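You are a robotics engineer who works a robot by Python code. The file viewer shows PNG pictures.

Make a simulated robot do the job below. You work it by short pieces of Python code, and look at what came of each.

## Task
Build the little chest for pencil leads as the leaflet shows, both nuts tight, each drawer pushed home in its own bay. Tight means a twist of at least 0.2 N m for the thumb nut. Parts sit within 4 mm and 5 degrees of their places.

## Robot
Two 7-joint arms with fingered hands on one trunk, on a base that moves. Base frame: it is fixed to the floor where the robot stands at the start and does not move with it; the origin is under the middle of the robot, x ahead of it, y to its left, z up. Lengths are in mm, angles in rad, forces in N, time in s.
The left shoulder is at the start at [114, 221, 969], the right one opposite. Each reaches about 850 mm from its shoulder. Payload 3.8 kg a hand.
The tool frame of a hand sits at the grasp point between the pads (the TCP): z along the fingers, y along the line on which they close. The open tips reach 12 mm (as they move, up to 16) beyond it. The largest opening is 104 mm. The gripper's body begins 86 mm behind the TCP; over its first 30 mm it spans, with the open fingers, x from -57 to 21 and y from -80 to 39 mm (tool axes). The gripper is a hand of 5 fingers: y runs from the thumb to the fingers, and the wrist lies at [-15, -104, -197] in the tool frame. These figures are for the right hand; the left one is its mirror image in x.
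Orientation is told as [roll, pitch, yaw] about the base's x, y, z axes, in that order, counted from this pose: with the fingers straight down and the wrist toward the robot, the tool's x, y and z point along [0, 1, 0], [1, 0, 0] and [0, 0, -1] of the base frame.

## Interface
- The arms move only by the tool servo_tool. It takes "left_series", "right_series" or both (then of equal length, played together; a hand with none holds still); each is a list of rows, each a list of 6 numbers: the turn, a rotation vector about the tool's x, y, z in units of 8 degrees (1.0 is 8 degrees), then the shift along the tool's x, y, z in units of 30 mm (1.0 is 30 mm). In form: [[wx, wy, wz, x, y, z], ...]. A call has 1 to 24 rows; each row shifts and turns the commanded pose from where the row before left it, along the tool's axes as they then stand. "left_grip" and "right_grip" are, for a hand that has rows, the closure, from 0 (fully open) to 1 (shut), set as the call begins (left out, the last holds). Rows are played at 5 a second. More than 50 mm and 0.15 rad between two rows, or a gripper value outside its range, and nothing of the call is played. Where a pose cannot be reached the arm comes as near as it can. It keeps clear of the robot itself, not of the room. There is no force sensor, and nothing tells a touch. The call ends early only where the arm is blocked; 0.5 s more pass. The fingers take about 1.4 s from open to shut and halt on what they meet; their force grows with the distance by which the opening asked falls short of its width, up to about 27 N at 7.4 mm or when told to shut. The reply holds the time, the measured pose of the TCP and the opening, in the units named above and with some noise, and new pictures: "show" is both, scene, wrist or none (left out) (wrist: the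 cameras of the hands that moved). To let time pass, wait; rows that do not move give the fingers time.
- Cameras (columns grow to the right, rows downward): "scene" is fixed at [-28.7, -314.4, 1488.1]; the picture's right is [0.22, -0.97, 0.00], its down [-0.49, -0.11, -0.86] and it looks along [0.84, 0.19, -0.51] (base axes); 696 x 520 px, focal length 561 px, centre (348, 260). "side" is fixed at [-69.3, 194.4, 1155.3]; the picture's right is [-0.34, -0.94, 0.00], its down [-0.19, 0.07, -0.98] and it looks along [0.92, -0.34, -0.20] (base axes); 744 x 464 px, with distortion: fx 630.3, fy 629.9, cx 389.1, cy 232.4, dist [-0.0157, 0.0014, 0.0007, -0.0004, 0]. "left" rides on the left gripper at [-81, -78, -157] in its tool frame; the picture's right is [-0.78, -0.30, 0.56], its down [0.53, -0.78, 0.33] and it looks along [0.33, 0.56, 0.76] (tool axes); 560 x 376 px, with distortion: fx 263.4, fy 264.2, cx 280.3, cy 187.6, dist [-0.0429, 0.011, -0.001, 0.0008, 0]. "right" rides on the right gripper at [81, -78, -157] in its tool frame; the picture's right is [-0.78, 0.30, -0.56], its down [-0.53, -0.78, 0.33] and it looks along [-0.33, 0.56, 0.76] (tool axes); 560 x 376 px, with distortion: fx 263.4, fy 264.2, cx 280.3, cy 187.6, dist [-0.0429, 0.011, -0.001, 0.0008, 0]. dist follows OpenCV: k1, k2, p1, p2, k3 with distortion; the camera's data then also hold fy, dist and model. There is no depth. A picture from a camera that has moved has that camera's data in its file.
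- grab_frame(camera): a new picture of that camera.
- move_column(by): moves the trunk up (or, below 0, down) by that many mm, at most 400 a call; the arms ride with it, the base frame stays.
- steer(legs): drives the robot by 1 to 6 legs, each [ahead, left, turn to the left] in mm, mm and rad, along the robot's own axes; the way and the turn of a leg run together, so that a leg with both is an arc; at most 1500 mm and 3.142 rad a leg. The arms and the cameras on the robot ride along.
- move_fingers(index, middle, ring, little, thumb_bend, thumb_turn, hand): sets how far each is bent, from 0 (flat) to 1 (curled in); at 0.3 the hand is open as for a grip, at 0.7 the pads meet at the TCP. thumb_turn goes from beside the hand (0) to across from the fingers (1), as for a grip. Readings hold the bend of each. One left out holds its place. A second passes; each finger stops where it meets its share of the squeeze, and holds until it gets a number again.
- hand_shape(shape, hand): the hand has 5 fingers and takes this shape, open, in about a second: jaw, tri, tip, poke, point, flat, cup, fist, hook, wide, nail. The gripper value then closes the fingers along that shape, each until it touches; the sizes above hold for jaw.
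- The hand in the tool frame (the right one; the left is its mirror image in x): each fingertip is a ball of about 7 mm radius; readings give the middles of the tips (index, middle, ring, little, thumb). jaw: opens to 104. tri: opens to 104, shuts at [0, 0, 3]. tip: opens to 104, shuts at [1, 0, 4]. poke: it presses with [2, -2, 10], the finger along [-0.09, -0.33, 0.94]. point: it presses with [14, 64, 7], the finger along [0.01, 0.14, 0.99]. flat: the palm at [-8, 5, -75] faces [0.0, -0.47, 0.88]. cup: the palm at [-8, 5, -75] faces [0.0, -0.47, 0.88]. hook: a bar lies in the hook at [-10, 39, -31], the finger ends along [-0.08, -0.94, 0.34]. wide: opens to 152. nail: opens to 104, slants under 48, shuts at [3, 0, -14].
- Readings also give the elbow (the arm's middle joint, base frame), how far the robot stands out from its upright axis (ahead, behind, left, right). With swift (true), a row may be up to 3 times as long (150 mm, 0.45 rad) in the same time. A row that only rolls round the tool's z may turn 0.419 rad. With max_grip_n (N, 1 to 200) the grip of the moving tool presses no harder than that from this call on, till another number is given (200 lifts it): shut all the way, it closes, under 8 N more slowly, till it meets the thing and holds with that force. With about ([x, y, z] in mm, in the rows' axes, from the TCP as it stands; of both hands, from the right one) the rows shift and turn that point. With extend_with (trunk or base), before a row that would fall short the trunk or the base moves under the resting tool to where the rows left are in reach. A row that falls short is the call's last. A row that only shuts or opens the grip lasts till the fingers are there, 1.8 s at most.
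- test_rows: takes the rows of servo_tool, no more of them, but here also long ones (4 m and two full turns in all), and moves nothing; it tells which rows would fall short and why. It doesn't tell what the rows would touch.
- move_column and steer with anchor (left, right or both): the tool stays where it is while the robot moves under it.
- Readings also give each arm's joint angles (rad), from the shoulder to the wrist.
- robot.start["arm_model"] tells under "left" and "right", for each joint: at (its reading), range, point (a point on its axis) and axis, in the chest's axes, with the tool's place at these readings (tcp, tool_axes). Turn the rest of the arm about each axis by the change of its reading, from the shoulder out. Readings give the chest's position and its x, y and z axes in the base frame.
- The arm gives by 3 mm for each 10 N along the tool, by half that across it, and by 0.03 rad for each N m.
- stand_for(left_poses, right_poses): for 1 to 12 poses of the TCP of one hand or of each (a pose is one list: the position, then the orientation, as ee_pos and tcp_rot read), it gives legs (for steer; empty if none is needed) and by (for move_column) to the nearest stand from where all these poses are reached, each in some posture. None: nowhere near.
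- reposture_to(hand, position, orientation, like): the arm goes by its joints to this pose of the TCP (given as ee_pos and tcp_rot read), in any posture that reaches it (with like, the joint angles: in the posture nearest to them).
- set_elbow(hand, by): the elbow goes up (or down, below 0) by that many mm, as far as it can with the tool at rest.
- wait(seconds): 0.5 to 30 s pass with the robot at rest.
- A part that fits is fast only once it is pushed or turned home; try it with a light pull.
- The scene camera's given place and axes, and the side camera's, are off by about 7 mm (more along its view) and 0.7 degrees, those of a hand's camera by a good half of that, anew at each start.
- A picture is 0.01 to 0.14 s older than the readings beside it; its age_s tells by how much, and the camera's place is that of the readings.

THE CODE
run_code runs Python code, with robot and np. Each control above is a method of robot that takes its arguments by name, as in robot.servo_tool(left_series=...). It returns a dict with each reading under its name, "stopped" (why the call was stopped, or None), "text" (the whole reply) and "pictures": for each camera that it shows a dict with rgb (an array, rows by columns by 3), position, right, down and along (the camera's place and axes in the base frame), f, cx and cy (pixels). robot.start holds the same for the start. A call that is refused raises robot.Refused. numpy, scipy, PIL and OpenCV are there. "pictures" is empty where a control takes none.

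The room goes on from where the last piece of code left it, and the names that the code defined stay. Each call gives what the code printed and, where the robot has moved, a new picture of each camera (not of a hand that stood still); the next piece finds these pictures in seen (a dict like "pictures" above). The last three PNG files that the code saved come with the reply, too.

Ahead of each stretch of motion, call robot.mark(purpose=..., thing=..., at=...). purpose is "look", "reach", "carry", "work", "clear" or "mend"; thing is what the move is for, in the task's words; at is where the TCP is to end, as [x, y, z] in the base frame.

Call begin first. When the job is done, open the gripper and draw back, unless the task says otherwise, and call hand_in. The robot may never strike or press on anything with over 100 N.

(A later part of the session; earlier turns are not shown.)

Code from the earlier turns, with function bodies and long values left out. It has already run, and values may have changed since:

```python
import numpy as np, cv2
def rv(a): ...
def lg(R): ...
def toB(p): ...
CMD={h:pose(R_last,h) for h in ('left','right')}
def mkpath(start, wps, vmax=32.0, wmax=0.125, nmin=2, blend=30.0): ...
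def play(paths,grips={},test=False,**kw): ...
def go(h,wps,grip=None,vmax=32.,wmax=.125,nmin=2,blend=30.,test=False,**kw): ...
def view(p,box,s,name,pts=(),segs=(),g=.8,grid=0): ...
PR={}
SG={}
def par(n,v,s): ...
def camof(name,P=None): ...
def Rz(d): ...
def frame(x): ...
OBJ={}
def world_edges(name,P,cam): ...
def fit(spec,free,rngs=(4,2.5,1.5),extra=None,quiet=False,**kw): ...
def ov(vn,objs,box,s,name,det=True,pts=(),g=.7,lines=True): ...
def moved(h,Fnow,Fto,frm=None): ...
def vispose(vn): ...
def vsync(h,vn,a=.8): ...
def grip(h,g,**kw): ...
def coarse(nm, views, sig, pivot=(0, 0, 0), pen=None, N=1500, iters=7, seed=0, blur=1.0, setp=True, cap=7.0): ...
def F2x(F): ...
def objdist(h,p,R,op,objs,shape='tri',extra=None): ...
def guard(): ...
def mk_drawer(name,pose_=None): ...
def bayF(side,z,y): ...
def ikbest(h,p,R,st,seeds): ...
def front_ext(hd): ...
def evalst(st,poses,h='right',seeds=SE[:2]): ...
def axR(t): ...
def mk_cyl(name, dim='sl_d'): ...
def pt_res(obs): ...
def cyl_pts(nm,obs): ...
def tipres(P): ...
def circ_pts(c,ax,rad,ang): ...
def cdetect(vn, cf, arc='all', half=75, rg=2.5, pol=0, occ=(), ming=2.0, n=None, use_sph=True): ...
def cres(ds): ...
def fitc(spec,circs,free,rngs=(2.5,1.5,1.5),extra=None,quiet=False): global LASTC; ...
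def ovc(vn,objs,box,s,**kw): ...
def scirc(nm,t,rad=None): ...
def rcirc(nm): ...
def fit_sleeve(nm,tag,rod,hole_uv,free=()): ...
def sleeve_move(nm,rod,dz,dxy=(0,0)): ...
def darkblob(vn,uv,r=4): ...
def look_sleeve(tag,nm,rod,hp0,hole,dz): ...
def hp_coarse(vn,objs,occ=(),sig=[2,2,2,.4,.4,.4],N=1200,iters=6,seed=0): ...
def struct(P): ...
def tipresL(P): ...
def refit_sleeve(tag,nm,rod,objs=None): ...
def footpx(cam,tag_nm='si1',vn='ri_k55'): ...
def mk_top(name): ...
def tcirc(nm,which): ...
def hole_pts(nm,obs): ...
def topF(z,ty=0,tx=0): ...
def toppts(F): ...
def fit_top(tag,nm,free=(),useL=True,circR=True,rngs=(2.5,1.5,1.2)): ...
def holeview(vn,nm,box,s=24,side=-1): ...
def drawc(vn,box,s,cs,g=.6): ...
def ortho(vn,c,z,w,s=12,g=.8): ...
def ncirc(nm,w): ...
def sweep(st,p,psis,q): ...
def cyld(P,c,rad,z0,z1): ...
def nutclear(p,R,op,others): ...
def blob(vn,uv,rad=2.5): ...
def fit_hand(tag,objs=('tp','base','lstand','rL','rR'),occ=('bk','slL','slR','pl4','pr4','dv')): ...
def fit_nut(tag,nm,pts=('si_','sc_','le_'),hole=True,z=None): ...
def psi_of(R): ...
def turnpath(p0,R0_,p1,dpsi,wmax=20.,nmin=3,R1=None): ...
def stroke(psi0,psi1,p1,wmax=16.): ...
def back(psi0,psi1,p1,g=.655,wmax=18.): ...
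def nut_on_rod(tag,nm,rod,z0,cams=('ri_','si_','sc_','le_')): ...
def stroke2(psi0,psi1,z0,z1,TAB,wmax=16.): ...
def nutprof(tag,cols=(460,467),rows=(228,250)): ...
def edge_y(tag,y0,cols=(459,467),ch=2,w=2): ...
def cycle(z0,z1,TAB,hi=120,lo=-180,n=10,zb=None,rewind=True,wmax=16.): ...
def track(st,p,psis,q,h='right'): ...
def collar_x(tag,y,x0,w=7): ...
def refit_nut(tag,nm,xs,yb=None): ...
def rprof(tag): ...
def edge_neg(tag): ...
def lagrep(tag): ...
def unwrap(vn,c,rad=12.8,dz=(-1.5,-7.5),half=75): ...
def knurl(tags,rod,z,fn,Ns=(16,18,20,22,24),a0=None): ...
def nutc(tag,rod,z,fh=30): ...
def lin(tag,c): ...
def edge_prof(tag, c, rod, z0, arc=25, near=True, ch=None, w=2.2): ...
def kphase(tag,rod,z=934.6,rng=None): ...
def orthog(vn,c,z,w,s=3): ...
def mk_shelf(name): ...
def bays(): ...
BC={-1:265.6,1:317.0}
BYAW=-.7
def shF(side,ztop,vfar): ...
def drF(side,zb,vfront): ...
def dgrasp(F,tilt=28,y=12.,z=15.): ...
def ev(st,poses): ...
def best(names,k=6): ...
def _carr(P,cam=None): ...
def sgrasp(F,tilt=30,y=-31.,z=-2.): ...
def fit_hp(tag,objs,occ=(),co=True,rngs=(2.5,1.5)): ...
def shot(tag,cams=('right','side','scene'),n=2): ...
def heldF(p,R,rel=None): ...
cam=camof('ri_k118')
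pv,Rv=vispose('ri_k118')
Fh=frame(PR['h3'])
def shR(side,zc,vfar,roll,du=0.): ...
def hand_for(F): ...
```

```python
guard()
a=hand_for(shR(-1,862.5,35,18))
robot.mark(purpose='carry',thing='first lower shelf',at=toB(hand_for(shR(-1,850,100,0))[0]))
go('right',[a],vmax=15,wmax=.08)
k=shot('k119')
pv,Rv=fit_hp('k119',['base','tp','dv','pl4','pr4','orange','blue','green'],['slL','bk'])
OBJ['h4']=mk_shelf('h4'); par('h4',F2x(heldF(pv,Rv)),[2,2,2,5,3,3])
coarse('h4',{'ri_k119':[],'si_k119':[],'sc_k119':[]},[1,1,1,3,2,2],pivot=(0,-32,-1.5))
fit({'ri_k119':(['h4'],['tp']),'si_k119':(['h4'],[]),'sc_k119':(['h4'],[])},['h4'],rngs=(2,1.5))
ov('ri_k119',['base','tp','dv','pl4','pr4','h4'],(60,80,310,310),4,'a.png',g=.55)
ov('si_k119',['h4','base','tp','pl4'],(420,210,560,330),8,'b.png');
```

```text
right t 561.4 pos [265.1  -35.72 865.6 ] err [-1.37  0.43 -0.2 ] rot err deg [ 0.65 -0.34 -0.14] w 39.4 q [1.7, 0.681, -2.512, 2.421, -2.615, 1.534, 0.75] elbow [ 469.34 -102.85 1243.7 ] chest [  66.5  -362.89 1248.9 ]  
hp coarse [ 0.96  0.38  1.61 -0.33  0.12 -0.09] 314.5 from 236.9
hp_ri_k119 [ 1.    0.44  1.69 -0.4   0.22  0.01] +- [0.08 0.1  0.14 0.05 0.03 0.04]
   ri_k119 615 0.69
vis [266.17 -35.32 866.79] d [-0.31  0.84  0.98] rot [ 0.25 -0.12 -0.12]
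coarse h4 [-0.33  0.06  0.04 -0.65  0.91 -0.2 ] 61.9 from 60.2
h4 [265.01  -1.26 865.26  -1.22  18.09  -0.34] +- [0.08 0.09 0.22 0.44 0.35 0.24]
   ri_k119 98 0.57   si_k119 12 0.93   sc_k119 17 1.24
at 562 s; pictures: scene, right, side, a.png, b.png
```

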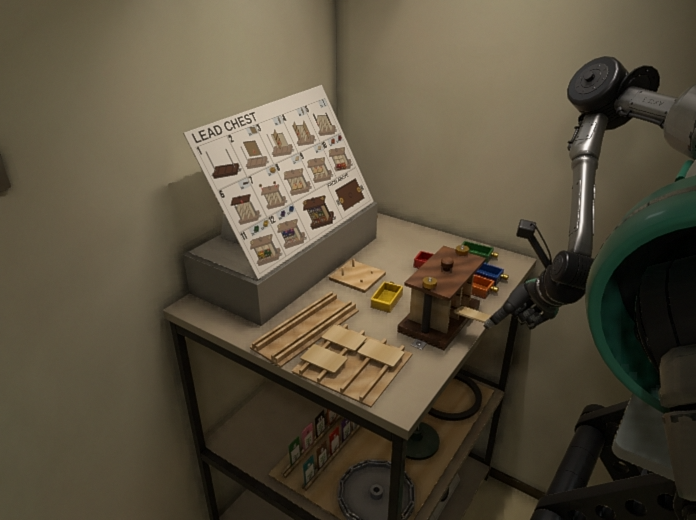

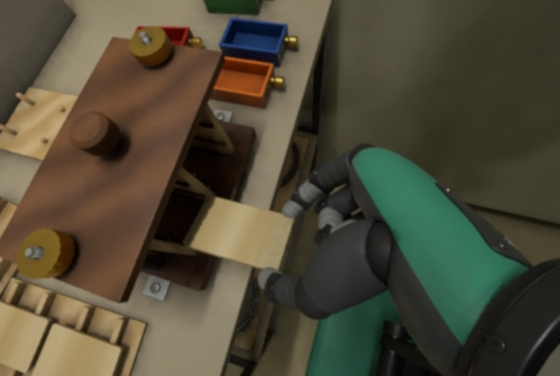

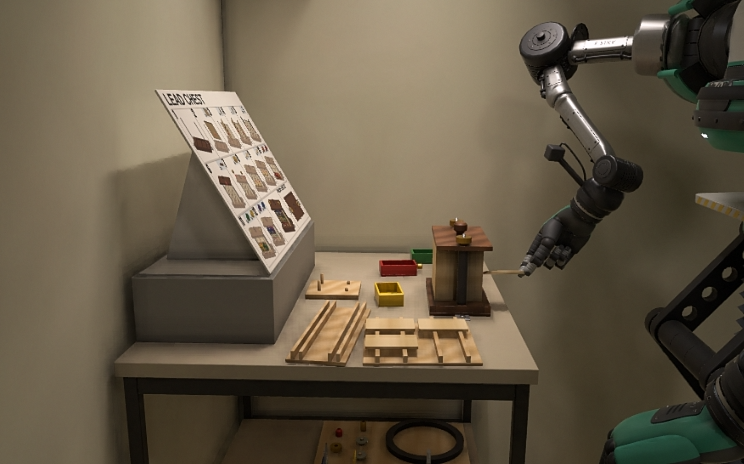

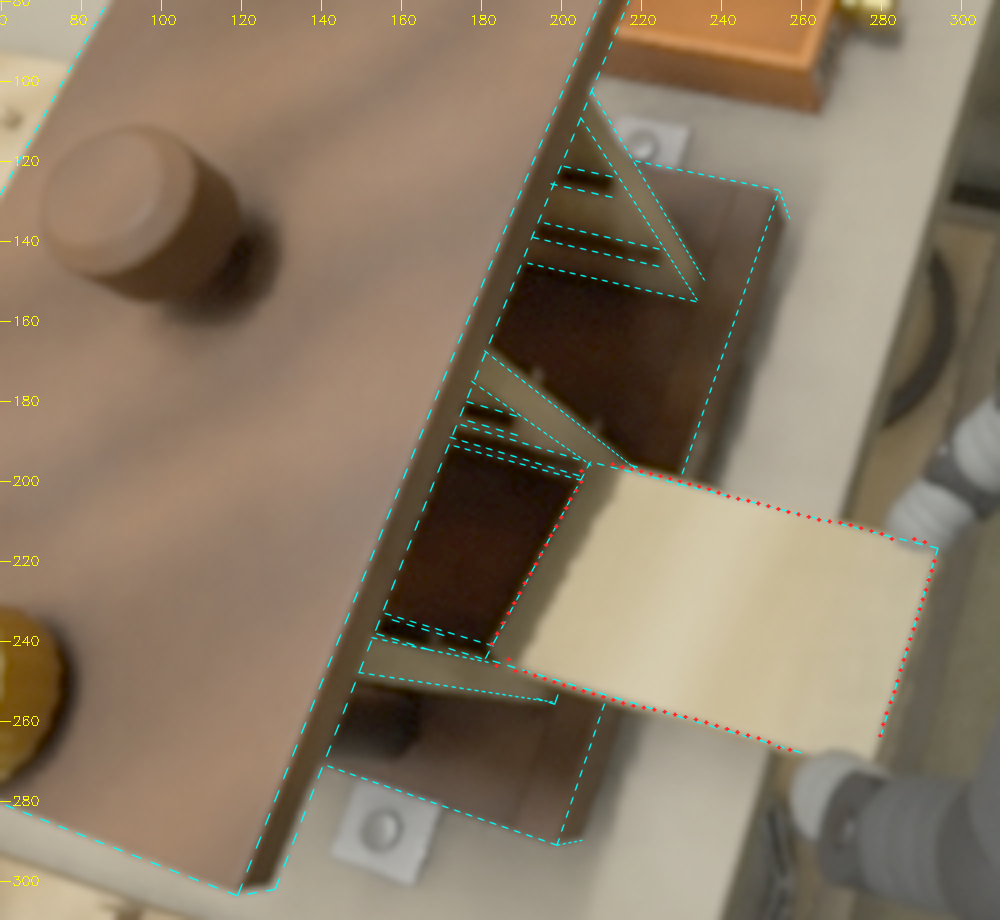

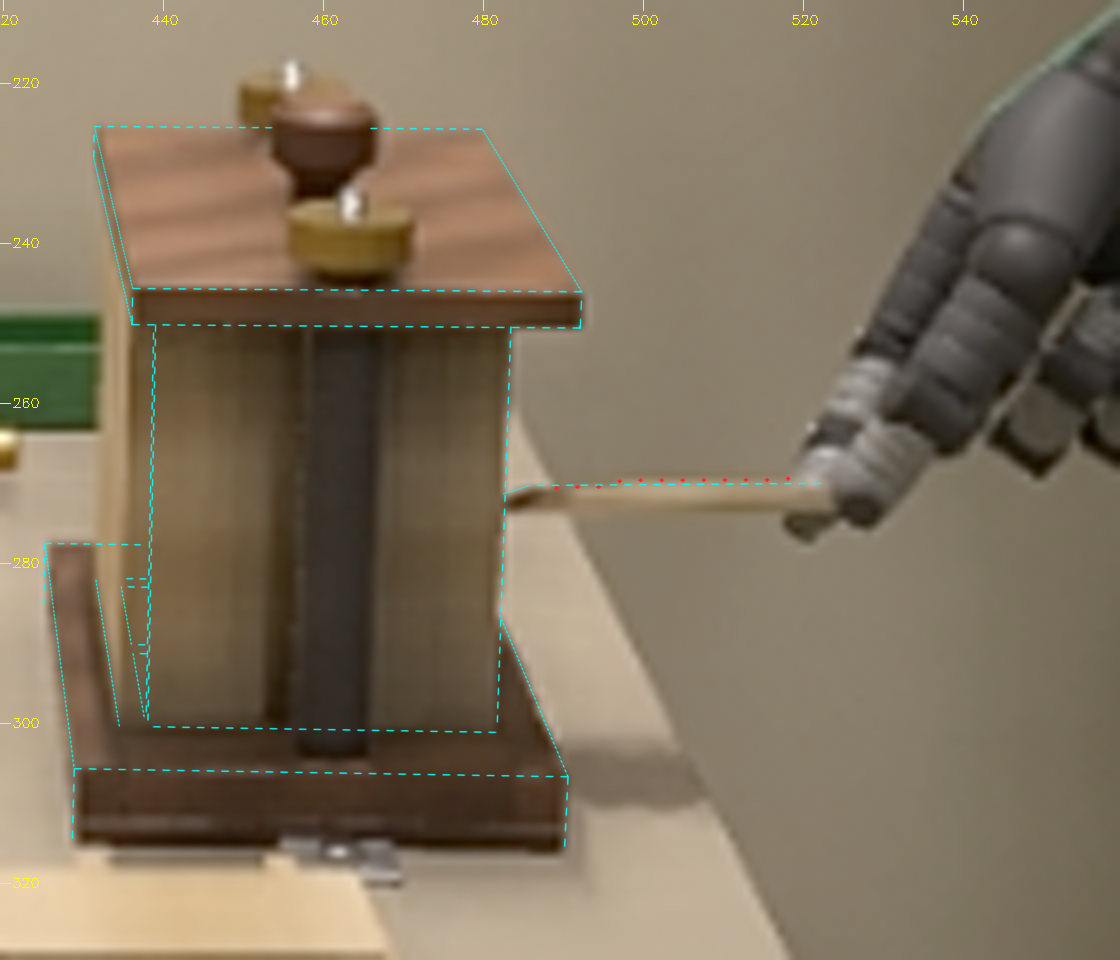

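```python
guard()
OLD={n:PR[n].copy() for n in ('dv','pl4','pr4','sd_d','cleat','tp','base')}
print({n:SG[n] for n in ('dv','pl4','pr4','sd_d','cleat')})
par('dv',[292.3,78.7,808.1,0.2,0.3,-90.8],[.8,.8,.4,.5,.4,.6]); par('pl4',[240.0,79.0,808.3,0.2,0.4,89.4],[.8,.8,.4,.5,.4,.6]); par('pr4',[343.4,77.6,808.3,0.2,0.2,-90.8],[.8,.8,.4,.5,.4,.6])
par('sd_d',PR['sd_d'],[.2,.4,.1])
obs=['base','tp','dv','pl4','pr4','orange','blue']
fit({'ri_k118':(obs,['h3','slL','bk']),'ri_k119':(obs,['h4','slL','bk']),'si_k119':(['pl4','tp','base'],['slL','bk','h4'])},['hp_ri_k118','hp_ri_k119','dv','pl4','pr4','sd_d'],rngs=(2,1.5,1.5))
bays()
fit({'ri_k119':(['h4'],['tp']),'sc_k119':(['h4'],[])},['h4'],rngs=(1.5,))
F=frame(PR['h4'])
for x in (-22.5,22.5):
    for y in (37.1,-37.1):
        for z in (0,-3): print(x,y,z,(F[0]+F[1]@[x,y,z]).round(2))
ov('ri_k119',['base','tp','dv','pl4','pr4','h4'],(140,150,240,270),9,'a.png',g=.5);
```

```text
{'dv': (array([290.57,  79.9 , 808.52,  -0.73,  -0.04, -90.75]), array([1.5, 1. , 0.3, 1.5, 0.5, 0.7])), 'pl4': (array([241.52,  78.91, 808.39,  -0.55,   0.85,  89.57]), array([1.5, 1. , 0.3, 1.5, 0.5, 0.7])), 'pr4': (array([343.3 ,  78.02, 808.35,   0.04,  -0.18, -90.89]), array([1.5, 1. , 0.3, 1.5, 0.5, 0.7])), 'sd_d': (array([ 73.5,   5.5, 105. ]), array([3., 1., 4.])), 'cleat': (array([32., 62.,  3.,  3.,  0.]), array([4.  , 4.  , 1.  , 1.  , 0.01]))}
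hp_ri_k118 [-0.26  0.36  1.98 -0.18  0.03 -0.17] +- [0.1  0.15 0.17 0.05 0.04 0.05]
hp_ri_k119 [ 0.82  0.54  1.55 -0.36  0.17 -0.03] +- [0.1  0.12 0.17 0.06 0.05 0.05]
dv [291.89  79.45 808.35   0.06  -0.09 -91.16] +- [0.27 0.4  0.32 0.22 0.28 0.41]
pl4 [239.61  79.62 808.3    0.05   0.33  89.34] +- [0.38 0.35 0.4  0.21 0.28 0.54]
pr4 [343.5   78.22 808.46   0.22  -0.15 -90.79] +- [0.34 0.38 0.33 0.27 0.26 0.45]
sd_d [ 74.54   6.53 105.27] +- [0.2  0.11 0.1 ]
   ri_k118 532 0.63   ri_k119 588 0.55   si_k119 117 0.74
822 front u [242.5 287.9 294.4 339.7] back u [243.3 289.4 295.9 340.7] front v [42.4 42.2 42.2 41. ]
848 front u [242.5 287.8 294.4 339.6] back u [243.3 289.3 295.9 340.6] front v [42.6 42.2 42.2 41.1]
880 front u [242.5 287.8 294.3 339.5] back u [243.4 289.3 295.8 340.5] front v [42.8 42.3 42.3 41.1]
910 front u [242.5 287.8 294.3 339.3] back u [243.4 289.3 295.8 340.4] front v [42.9 42.3 42.3 41.2]
h4 [264.91  -1.06 864.52  -0.69  17.25  -0.36] +- [0.08 0.1  0.26 0.46 0.4  0.24]
   ri_k119 97 0.56   sc_k119 18 0.77
-22.5 37.1 0 [243.59  36.22 870.75]
-22.5 37.1 -3 [242.7   36.19 867.89]
-22.5 -37.1 0 [243.25 -37.98 871.63]
-22.5 -37.1 -3 [242.36 -38.01 868.77]
22.5 37.1 0 [286.56  35.87 857.41]
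22.5 37.1 -3 [285.67  35.84 854.54]
22.5 -37.1 0 [286.22 -38.33 858.29]
22.5 -37.1 -3 [285.33 -38.36 855.42]
at 562 s; pictures: a.png
```

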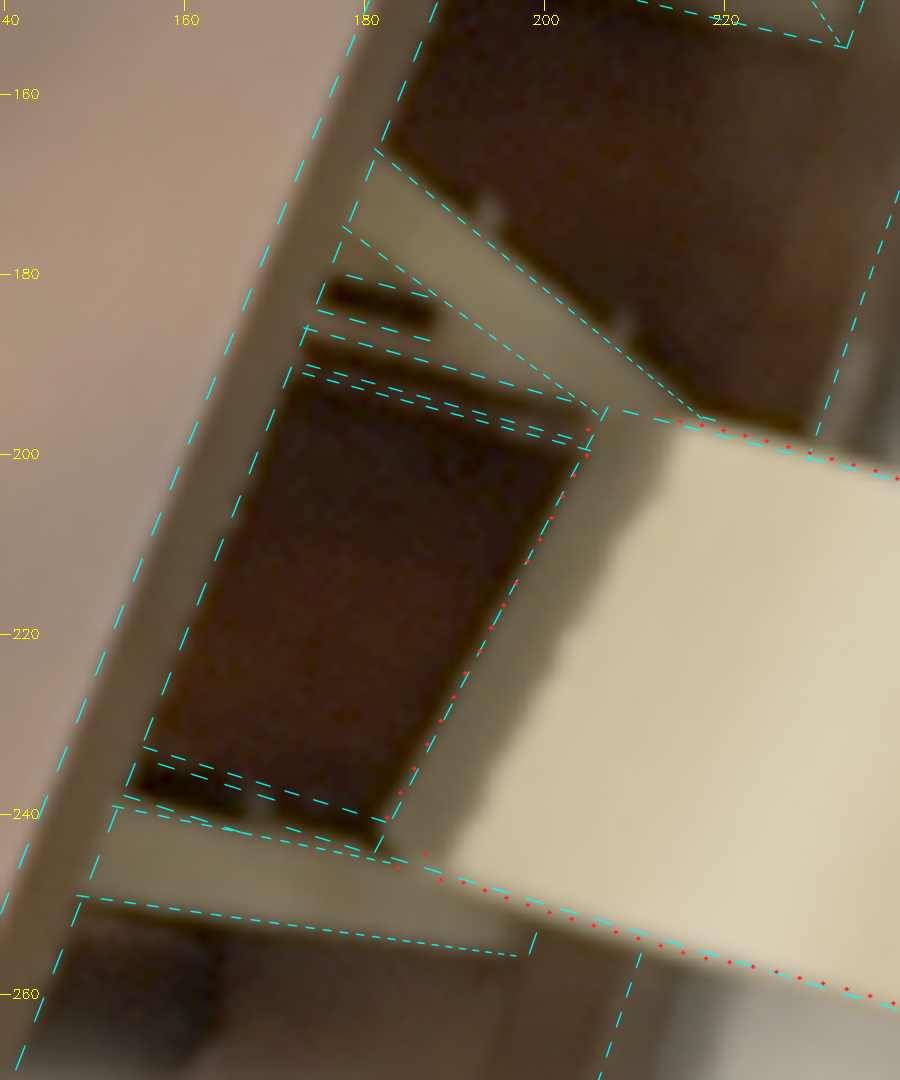

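```python
guard()
BC={-1:265.2,1:317.0}; BYAW=-0.8
pv,Rv=vispose('ri_k119'); Fh=frame(PR['h4']); REL=(Rv.T@(Fh[0]-pv),Rv.T@Fh[1])
vsync('right','ri_k119',1.)
b=hand_for(shR(-1,862,54,17,du=.2)); print(b[0]-CMD['right'][0],np.degrees(lg(b[1]@CMD['right'][1].T)))
go('right',[b],vmax=6,wmax=.08)
k=shot('k120')
pv,Rv=fit_hp('k120',['base','tp','dv','pl4','pr4','orange','blue','green'],['slL','bk','h4'])
OBJ['h5']=mk_shelf('h5'); par('h5',F2x(heldF(pv,Rv)),[1,1,1,2,2,2])
fit({'ri_k120':(['h5'],['tp','dv','pl4']),'sc_k120':(['h5'],['tp','pl4'])},['h5'],rngs=(2,1.5))
print(F2x(heldF(pv,Rv)))
ov('ri_k120',['base','tp','dv','pl4','pr4','h5'],(120,120,310,310),5,'a.png',g=.55)
ov('si_k120',['h5','base','tp','pl4'],(420,210,560,330),8,'b.png');
```

```text
[ 0.26 17.92 -1.49] [ 0.68 -0.26 -0.54]
right t 563.6 pos [266.5  -16.62 862.7 ] err [ 0.25  0.67 -2.46] rot err deg [ 0.05 -0.15  0.04] w 39.4 q [1.655, 0.71, -2.449, 2.365, -2.616, 1.532, 0.686] elbow [ 474.51 -104.97 1232.9 ] chest [  65.98 -363.51 1249.6 ]  
hp coarse [-0.28 -0.89  1.34 -0.28  0.06 -0.06] 303.8 from 297.2
hp_ri_k120 [-0.24 -0.72  1.28 -0.35  0.14  0.01] +- [0.07 0.09 0.13 0.06 0.03 0.04]
   ri_k120 595 0.59
vis [266.2  -17.47 864.18] d [-0.04 -0.17 -0.98] rot [-0.29 -0.01  0.05]
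h5 [265.33  16.81 860.86  -0.64  13.94  -1.04] +- [0.09 0.1  0.24 0.59 0.42 0.34]
   ri_k120 79 0.64   sc_k120 17 0.91
[265.42  16.71 862.28  -0.3   16.98  -0.79]
at 565 s; pictures: scene, right, side, a.png, b.png
```

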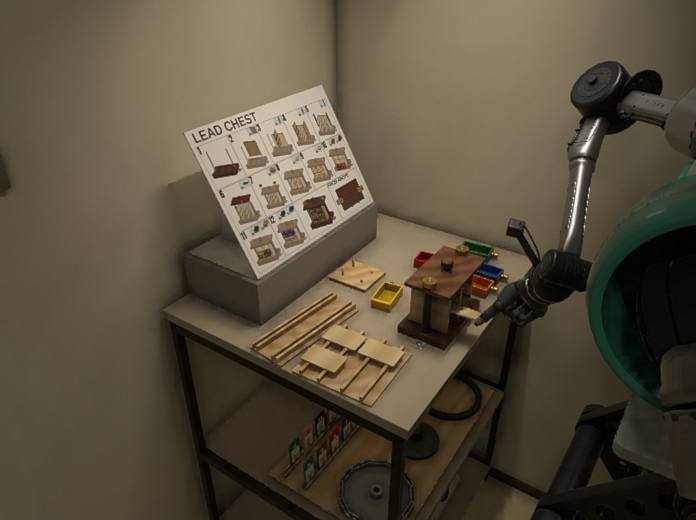

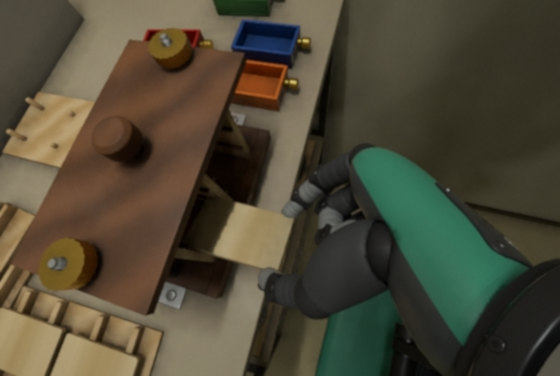

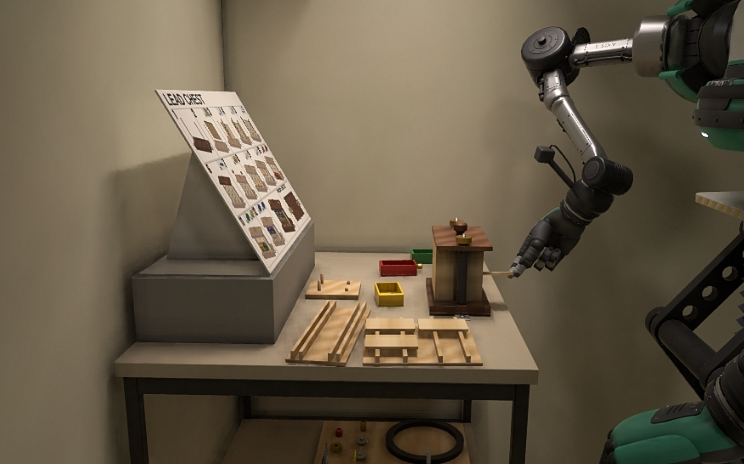

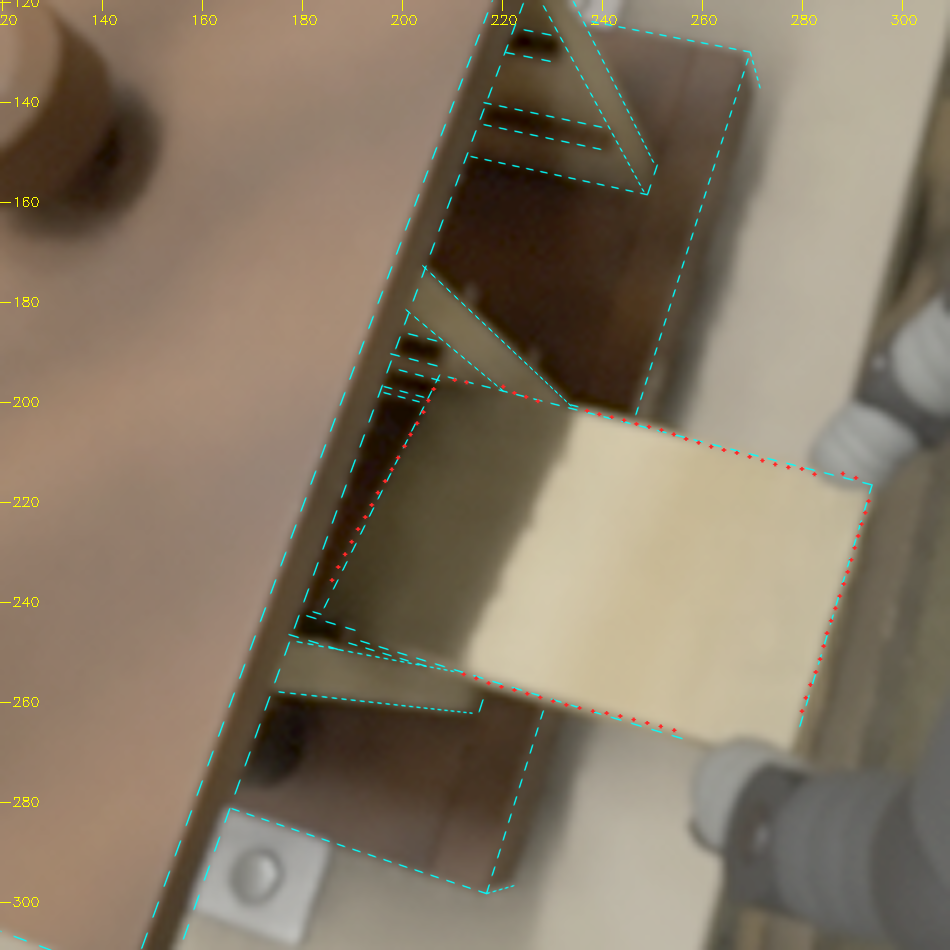

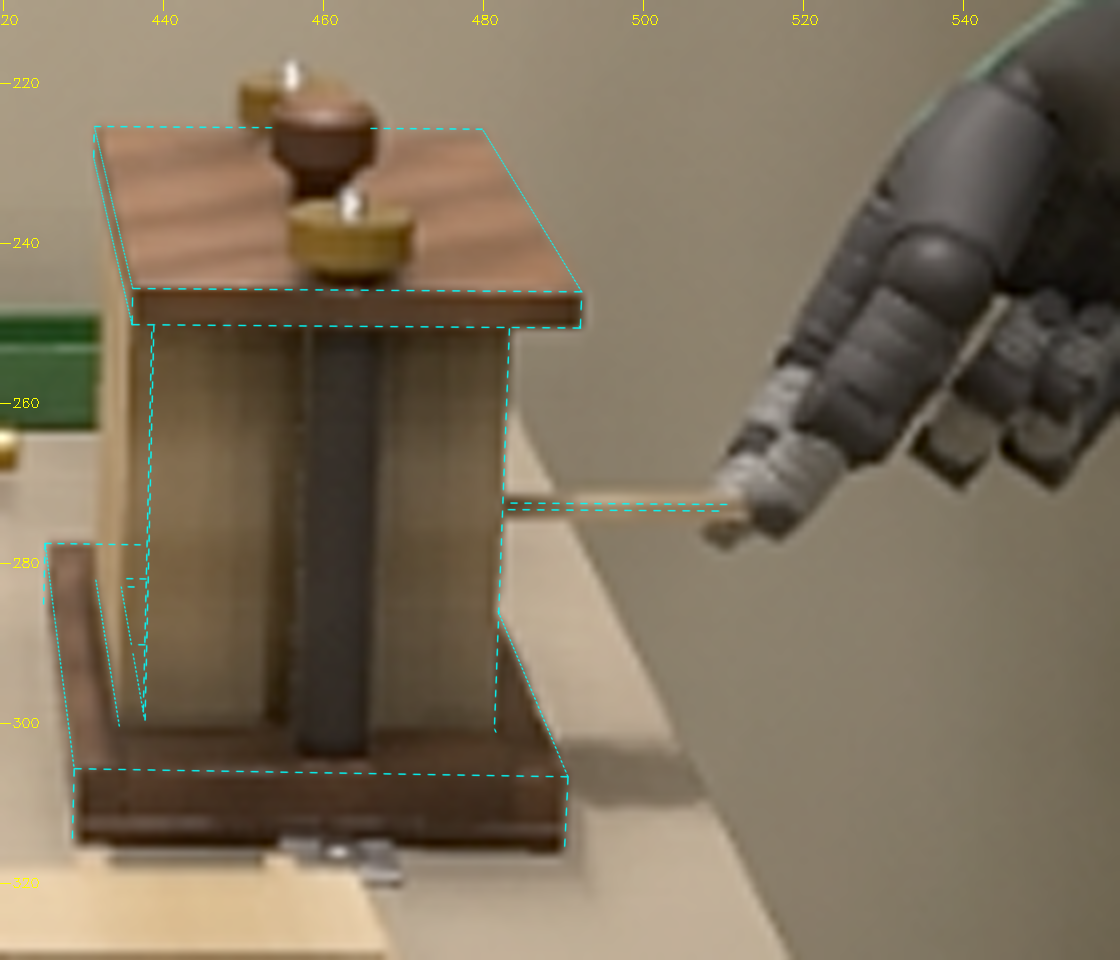

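```python
guard()
vsync('right','ri_k120',.8)
w=[hand_for(shR(-1,859,86,13)),hand_for(shR(-1,853,98,2)),hand_for(shR(-1,850.5,100,0))]
for x in w: print(x[0])
go('right',w,vmax=9,wmax=.06,blend=8)
k=shot('k121')
pv,Rv=fit_hp('k121',['base','tp','dv','pl4','pr4','orange','blue','green'],['slL','bk','h5'])
OBJ['h6']=mk_shelf('h6'); par('h6',F2x(heldF(pv,Rv)),[1,1,1,2,2,2])
print(F2x(heldF(pv,Rv)),k['tips']['right'][[0,4]])
ov('ri_k121',['base','tp','dv','pl4','pr4','h6'],(170,120,360,310),5,'a.png',g=.55)
ov('si_k121',['h6','base','tp','pl4'],(420,210,560,330),8,'b.png');
```

```text
[266.27  14.71 862.27]
[265.79  26.71 856.48]
[265.69  28.72 854.01]
right t 566.9 pos [265.91  29.49 853.7 ] err [ 0.22  0.78 -0.31] rot err deg [0.44 0.05 0.19] w 39.4 q [1.587, 0.468, -2.375, 2.11, -2.438, 1.71, 0.572] elbow [ 412.96  -69.69 1217.4 ] chest [  66.02 -363.61 1249.6 ]  
hp coarse [ 0.54 -0.64  0.91 -0.01  0.1  -0.23] 257.7 from 221.9
hp_ri_k121 [ 0.7  -0.21  0.37  0.11  0.03 -0.23] +- [0.07 0.09 0.14 0.06 0.04 0.04]
   ri_k121 347 0.62
vis [266.4   29.42 853.72] d [ 0.71  0.7  -0.29] rot [0.72 0.08 0.02]
[266.19  63.62 852.14   0.72   0.09  -0.78] [[ -0.4  27.6   4. ]
 [ -1.  -27.8   3. ]]
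at 568 s; pictures: scene, right, side, a.png, b.png
```

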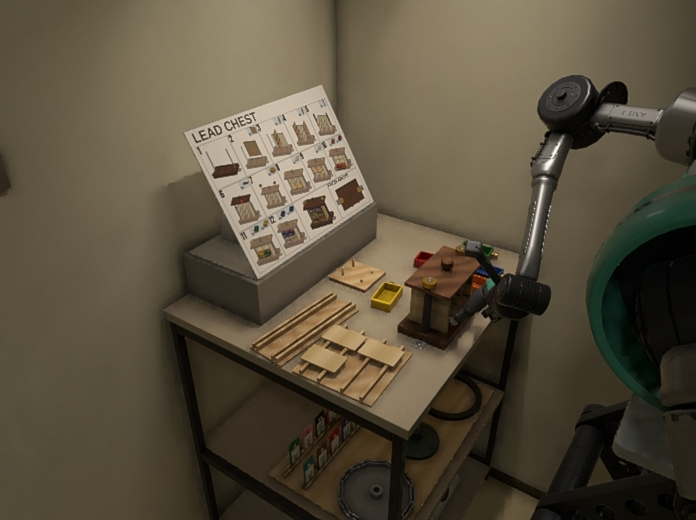

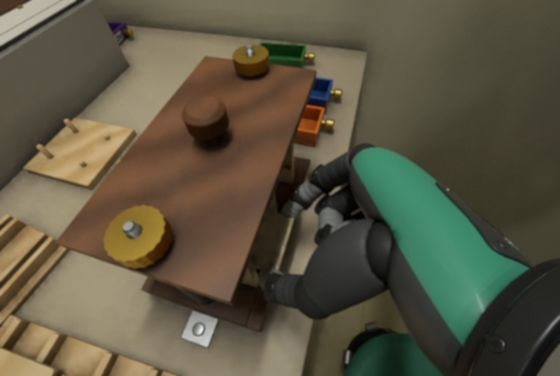

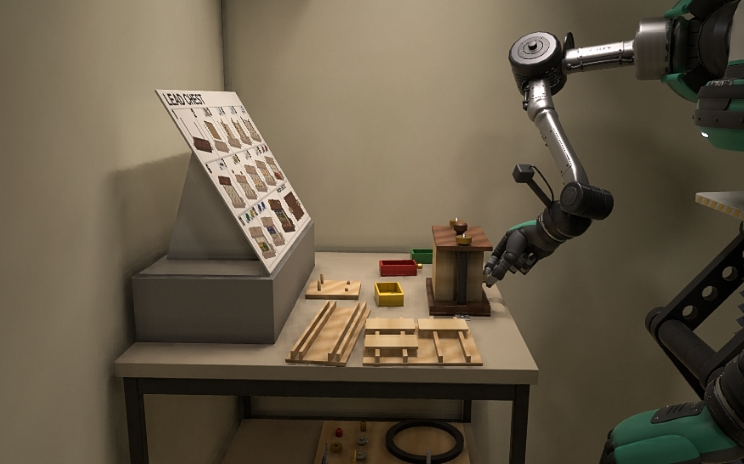

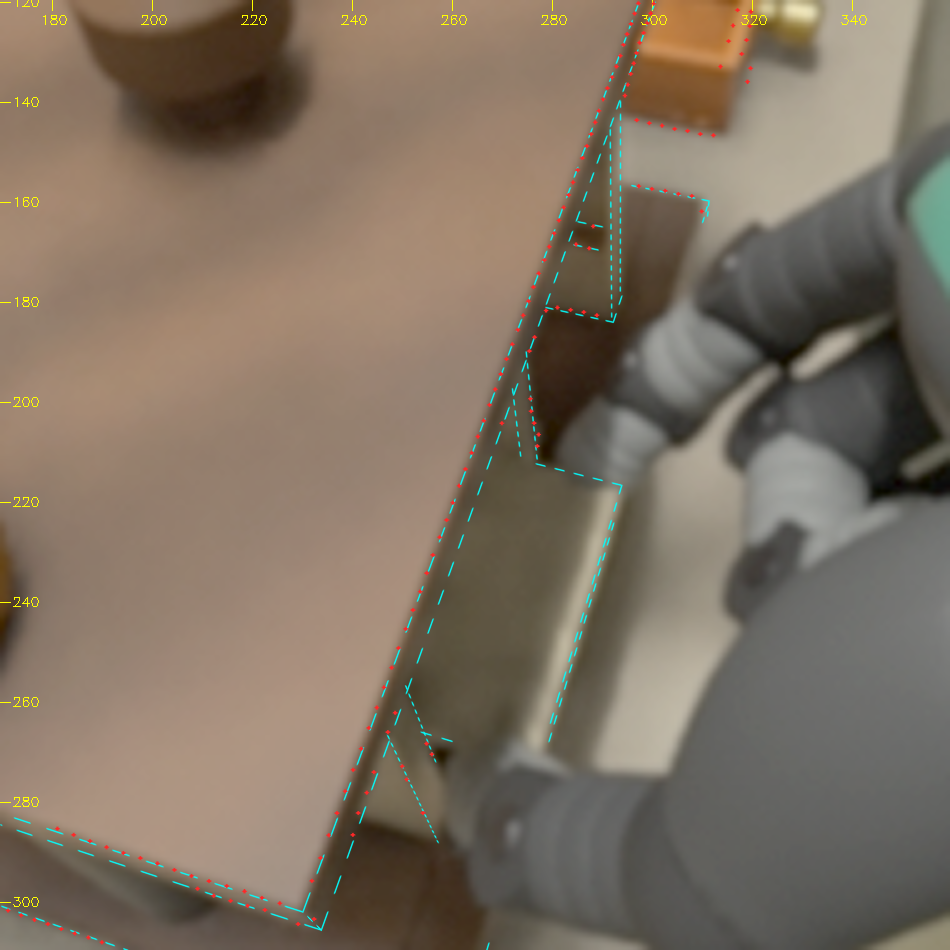

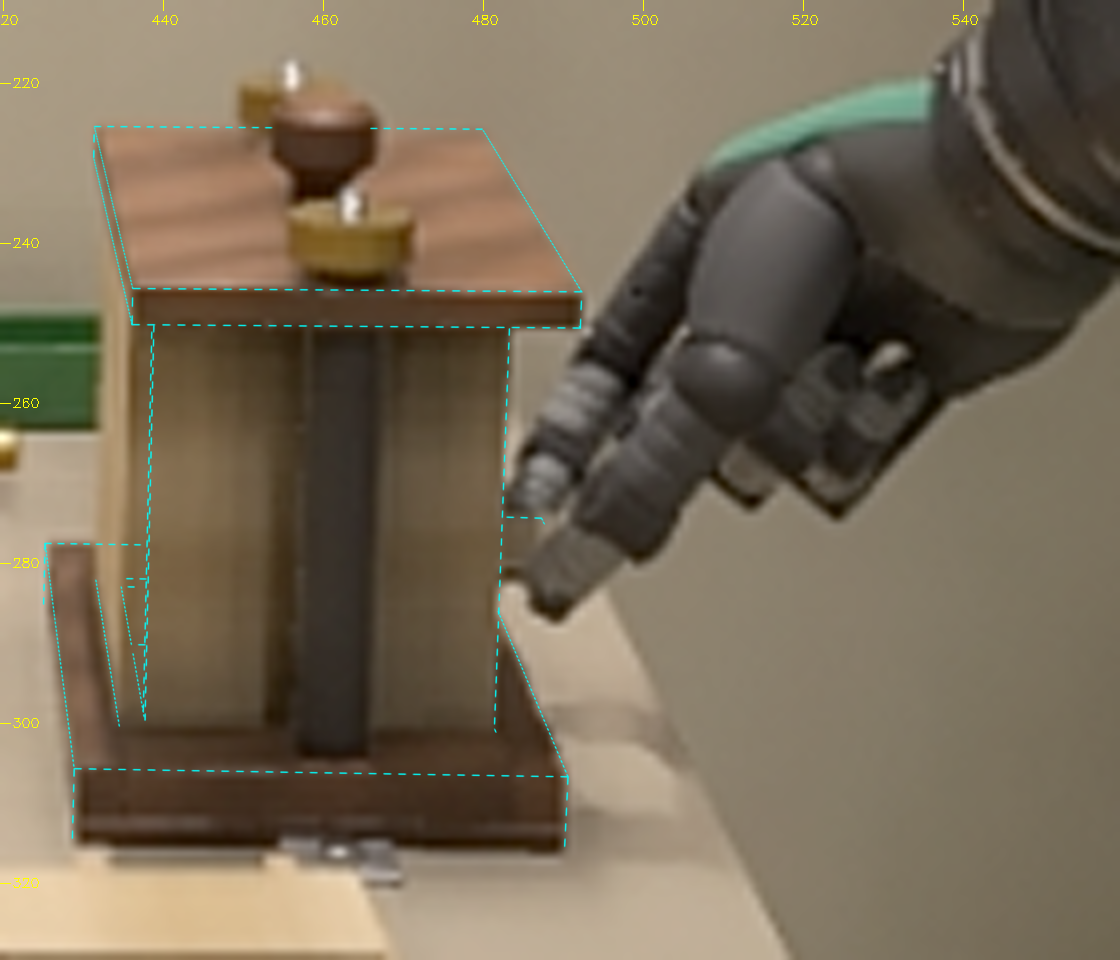

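```python
guard()
vsync('right','ri_k121',.8)
p,R=CMD['right']; ax=Rz(BYAW)@[0,1,0]
robot.mark(purpose='work',thing='first lower shelf (push it home)',at=toB(p+ax*4))
grip('right',.5)
go('right',[(p-ax*14+[-.8,0,0],R)],vmax=10)
k=shot('k122',cams=('right','side'),n=1)
pv,Rv=fit_hp('k122',['base','tp','dv','pl4','pr4','orange','blue','green'],['slL','bk','h6'])
par('h6',[265.5,63.6,851.2,0,0,-.8],[.5,2,1,.3,.3,.5])
fit({'ri_k122':(['h6'],['tp','dv','pl4']),'si_k122':(['h6'],['tp','pl4'])},['h6'],rngs=(2,1.5))
print(pv+k['tips']['right'][[0,4]]@Rv.T)
ov('ri_k122',['base','tp','dv','pl4','pr4','h6'],(170,120,360,310),5,'a.png',g=.55)
ov('si_k122',['h6','base','tp','pl4'],(420,210,560,330),8,'b.png');
```

```text
grip 51.7 [ -0.6  33.3   4.   -8.7  -4.9 -47.8   0.2 -34.1   3.2] 
right t 570.3 pos [264.56  14.25 854.  ] err [-0.7  -1.02  0.22] rot err deg [ 0.03 -0.01  0.23] w 51.7 q [1.576, 0.468, -2.381, 2.145, -2.445, 1.738, 0.604] elbow [ 413.04  -71.05 1214.  ] chest [  66.02 -363.61 1249.6 ]  
hp coarse [ 0.51  1.17  1.38 -0.1   0.08 -0.17] 292.1 from 214.7
hp_ri_k122 [ 0.64  1.49  0.96 -0.09  0.03 -0.19] +- [0.07 0.08 0.13 0.05 0.04 0.04]
   ri_k122 474 0.68
vis [265.27  15.99 855.01] d [0.   0.71 1.23] rot [-0.05  0.02  0.04]
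h6 [265.18  63.36 848.85   0.11  -0.17  -0.87] +- [0.22 0.12 0.43 0.3  0.29 0.32]
   ri_k122 26 0.17   si_k122 4 1.4
[[298.47  17.24 850.41]
 [231.16  18.78 853.66]]
at 571 s; pictures: scene, right, side, a.png, b.png
```

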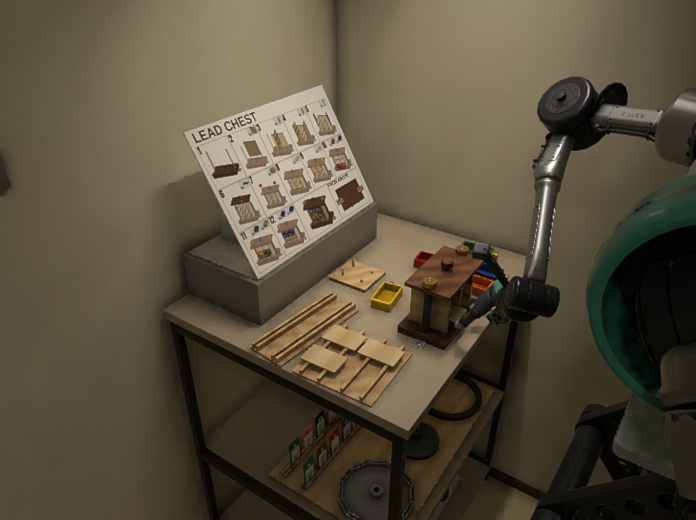

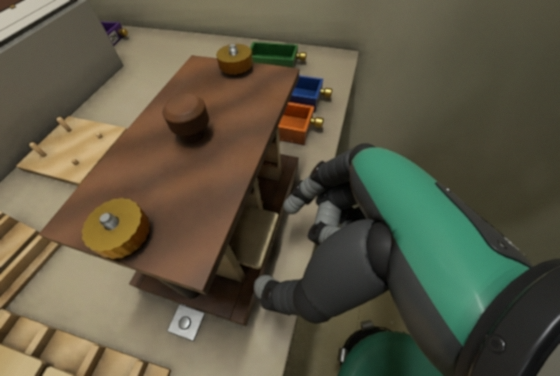

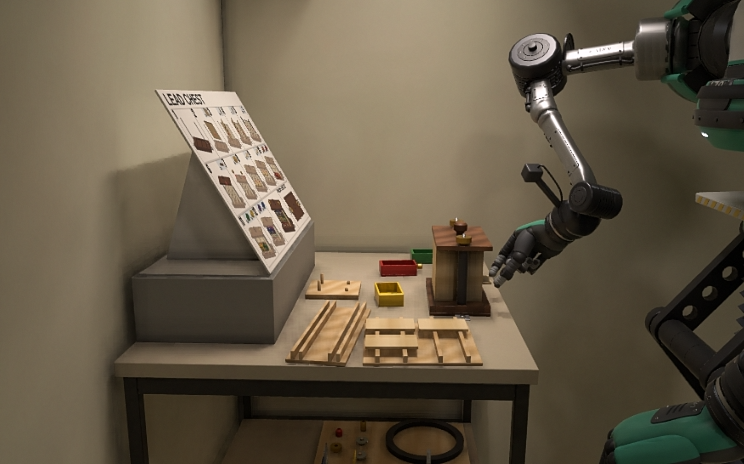

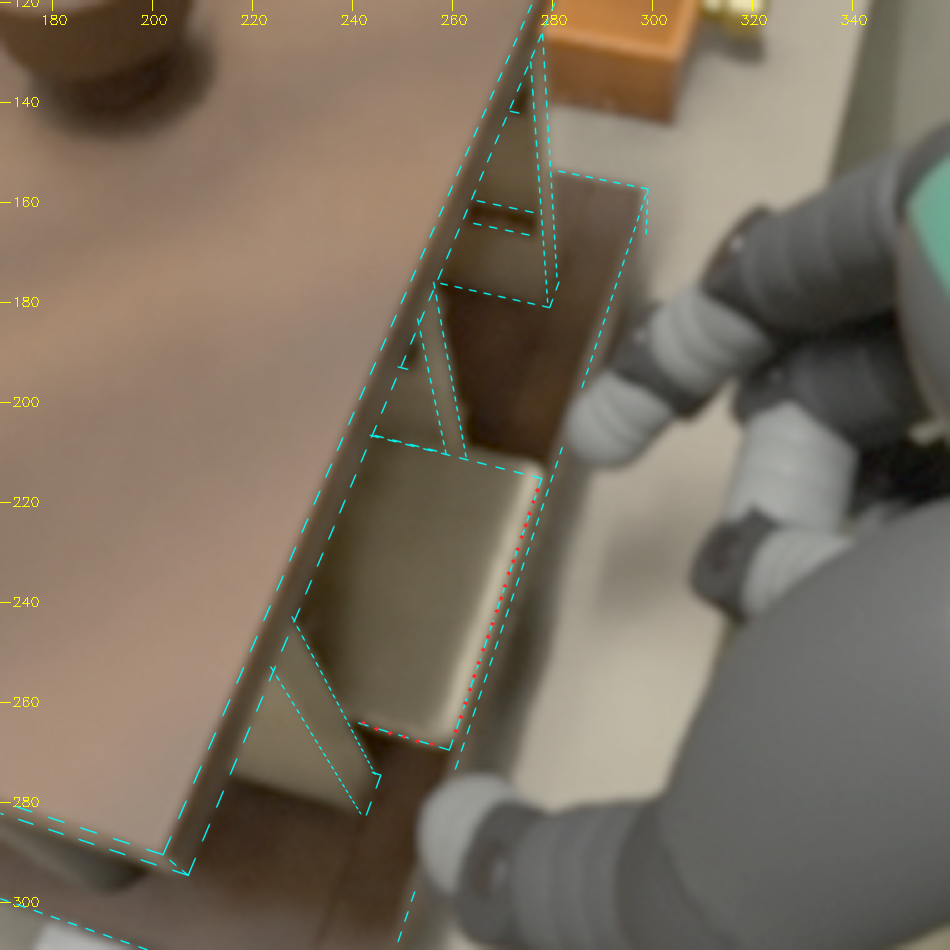

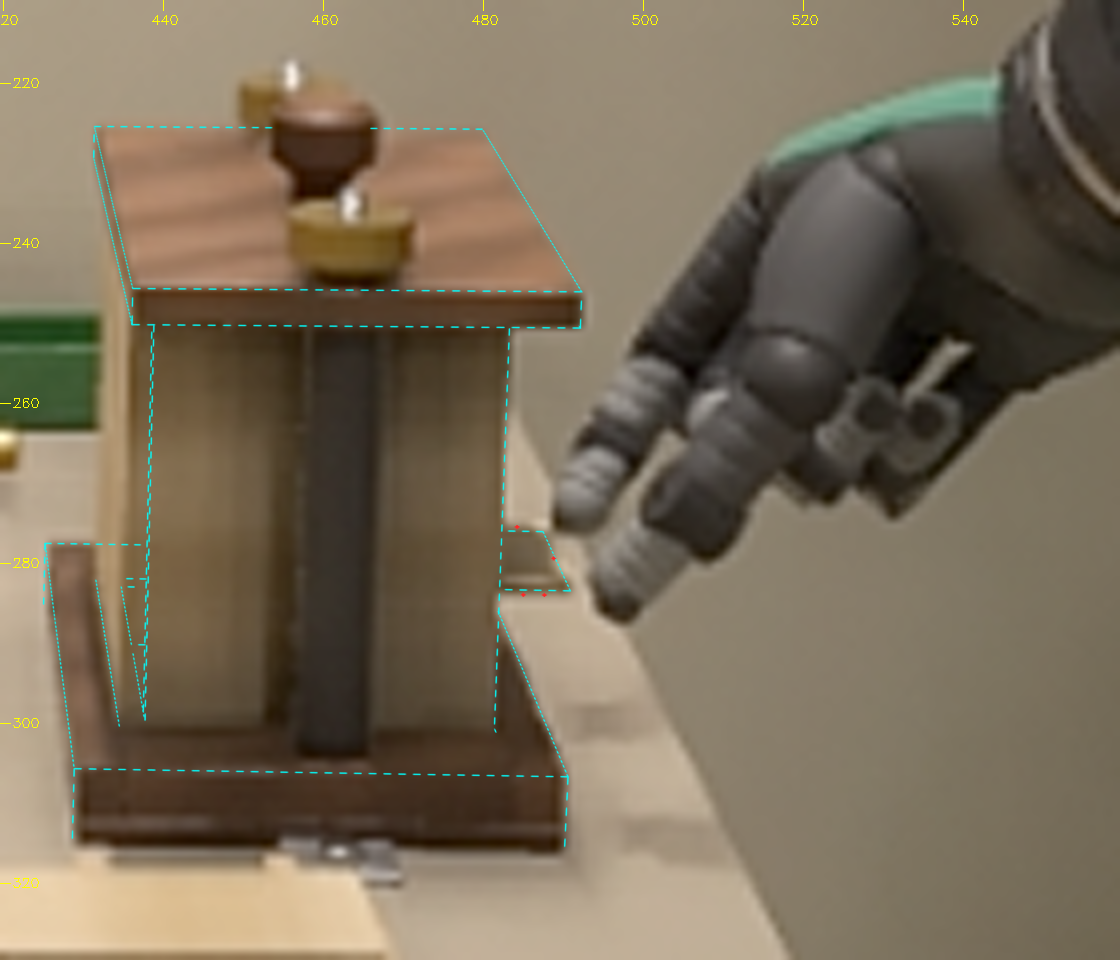

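```python
guard()
vsync('right','ri_k122',.8)
p,R=CMD['right']
pth=[(p+[0,0,-.6],R),(p+[0,0,-1.2],R)]+mkpath((p+[0,0,-1.2],R),[(np.array([265.4,33.0,p[2]-1.4]),R)],vmax=5)
play({'right':pth},{'right':.8})
k=shot('k123',cams=('right','side'),n=2)
pv,Rv=fit_hp('k123',['base','tp','dv','pl4','pr4','orange','blue','green'],['slL','bk'])
print(pv+k['tips']['right'][[0,4]]@Rv.T)
par('h6',[265.6,79.4,851.2,0,0,-.8],[.5,2,1,.3,.3,.5])
ov('ri_k123',['base','tp','dv','pl4','pr4','h6'],(190,120,380,310),5,'a.png',g=.55,det=False)
ov('si_k123',['h6','base','tp','pl4'],(420,210,560,330),8,'b.png');
```

```text
right t 573.2 pos [265.95  31.96 852.1 ] err [ 0.55 -1.04 -1.27] rot err deg [-0.04  0.03  0.2 ] w 20.4 q [1.585, 0.466, -2.374, 2.096, -2.44, 1.702, 0.564] elbow [ 414.97  -68.51 1218.  ] chest [  66.05 -363.7  1249.6 ]  
hp coarse [ 0.16 -0.45  1.27 -0.05  0.15 -0.22] 260.6 from 236.1
hp_ri_k123 [ 0.27  0.32  0.53 -0.08  0.06 -0.3 ] +- [0.07 0.09 0.14 0.06 0.04 0.05]
   ri_k123 374 0.75
vis [266.26  32.3  852.73] d [ 0.86 -0.7  -0.63] rot [ 0.    0.09 -0.05]
[[282.85  35.46 849.7 ]
 [246.61  34.36 850.23]]
at 574 s; pictures: scene, right, side, a.png, b.png
```

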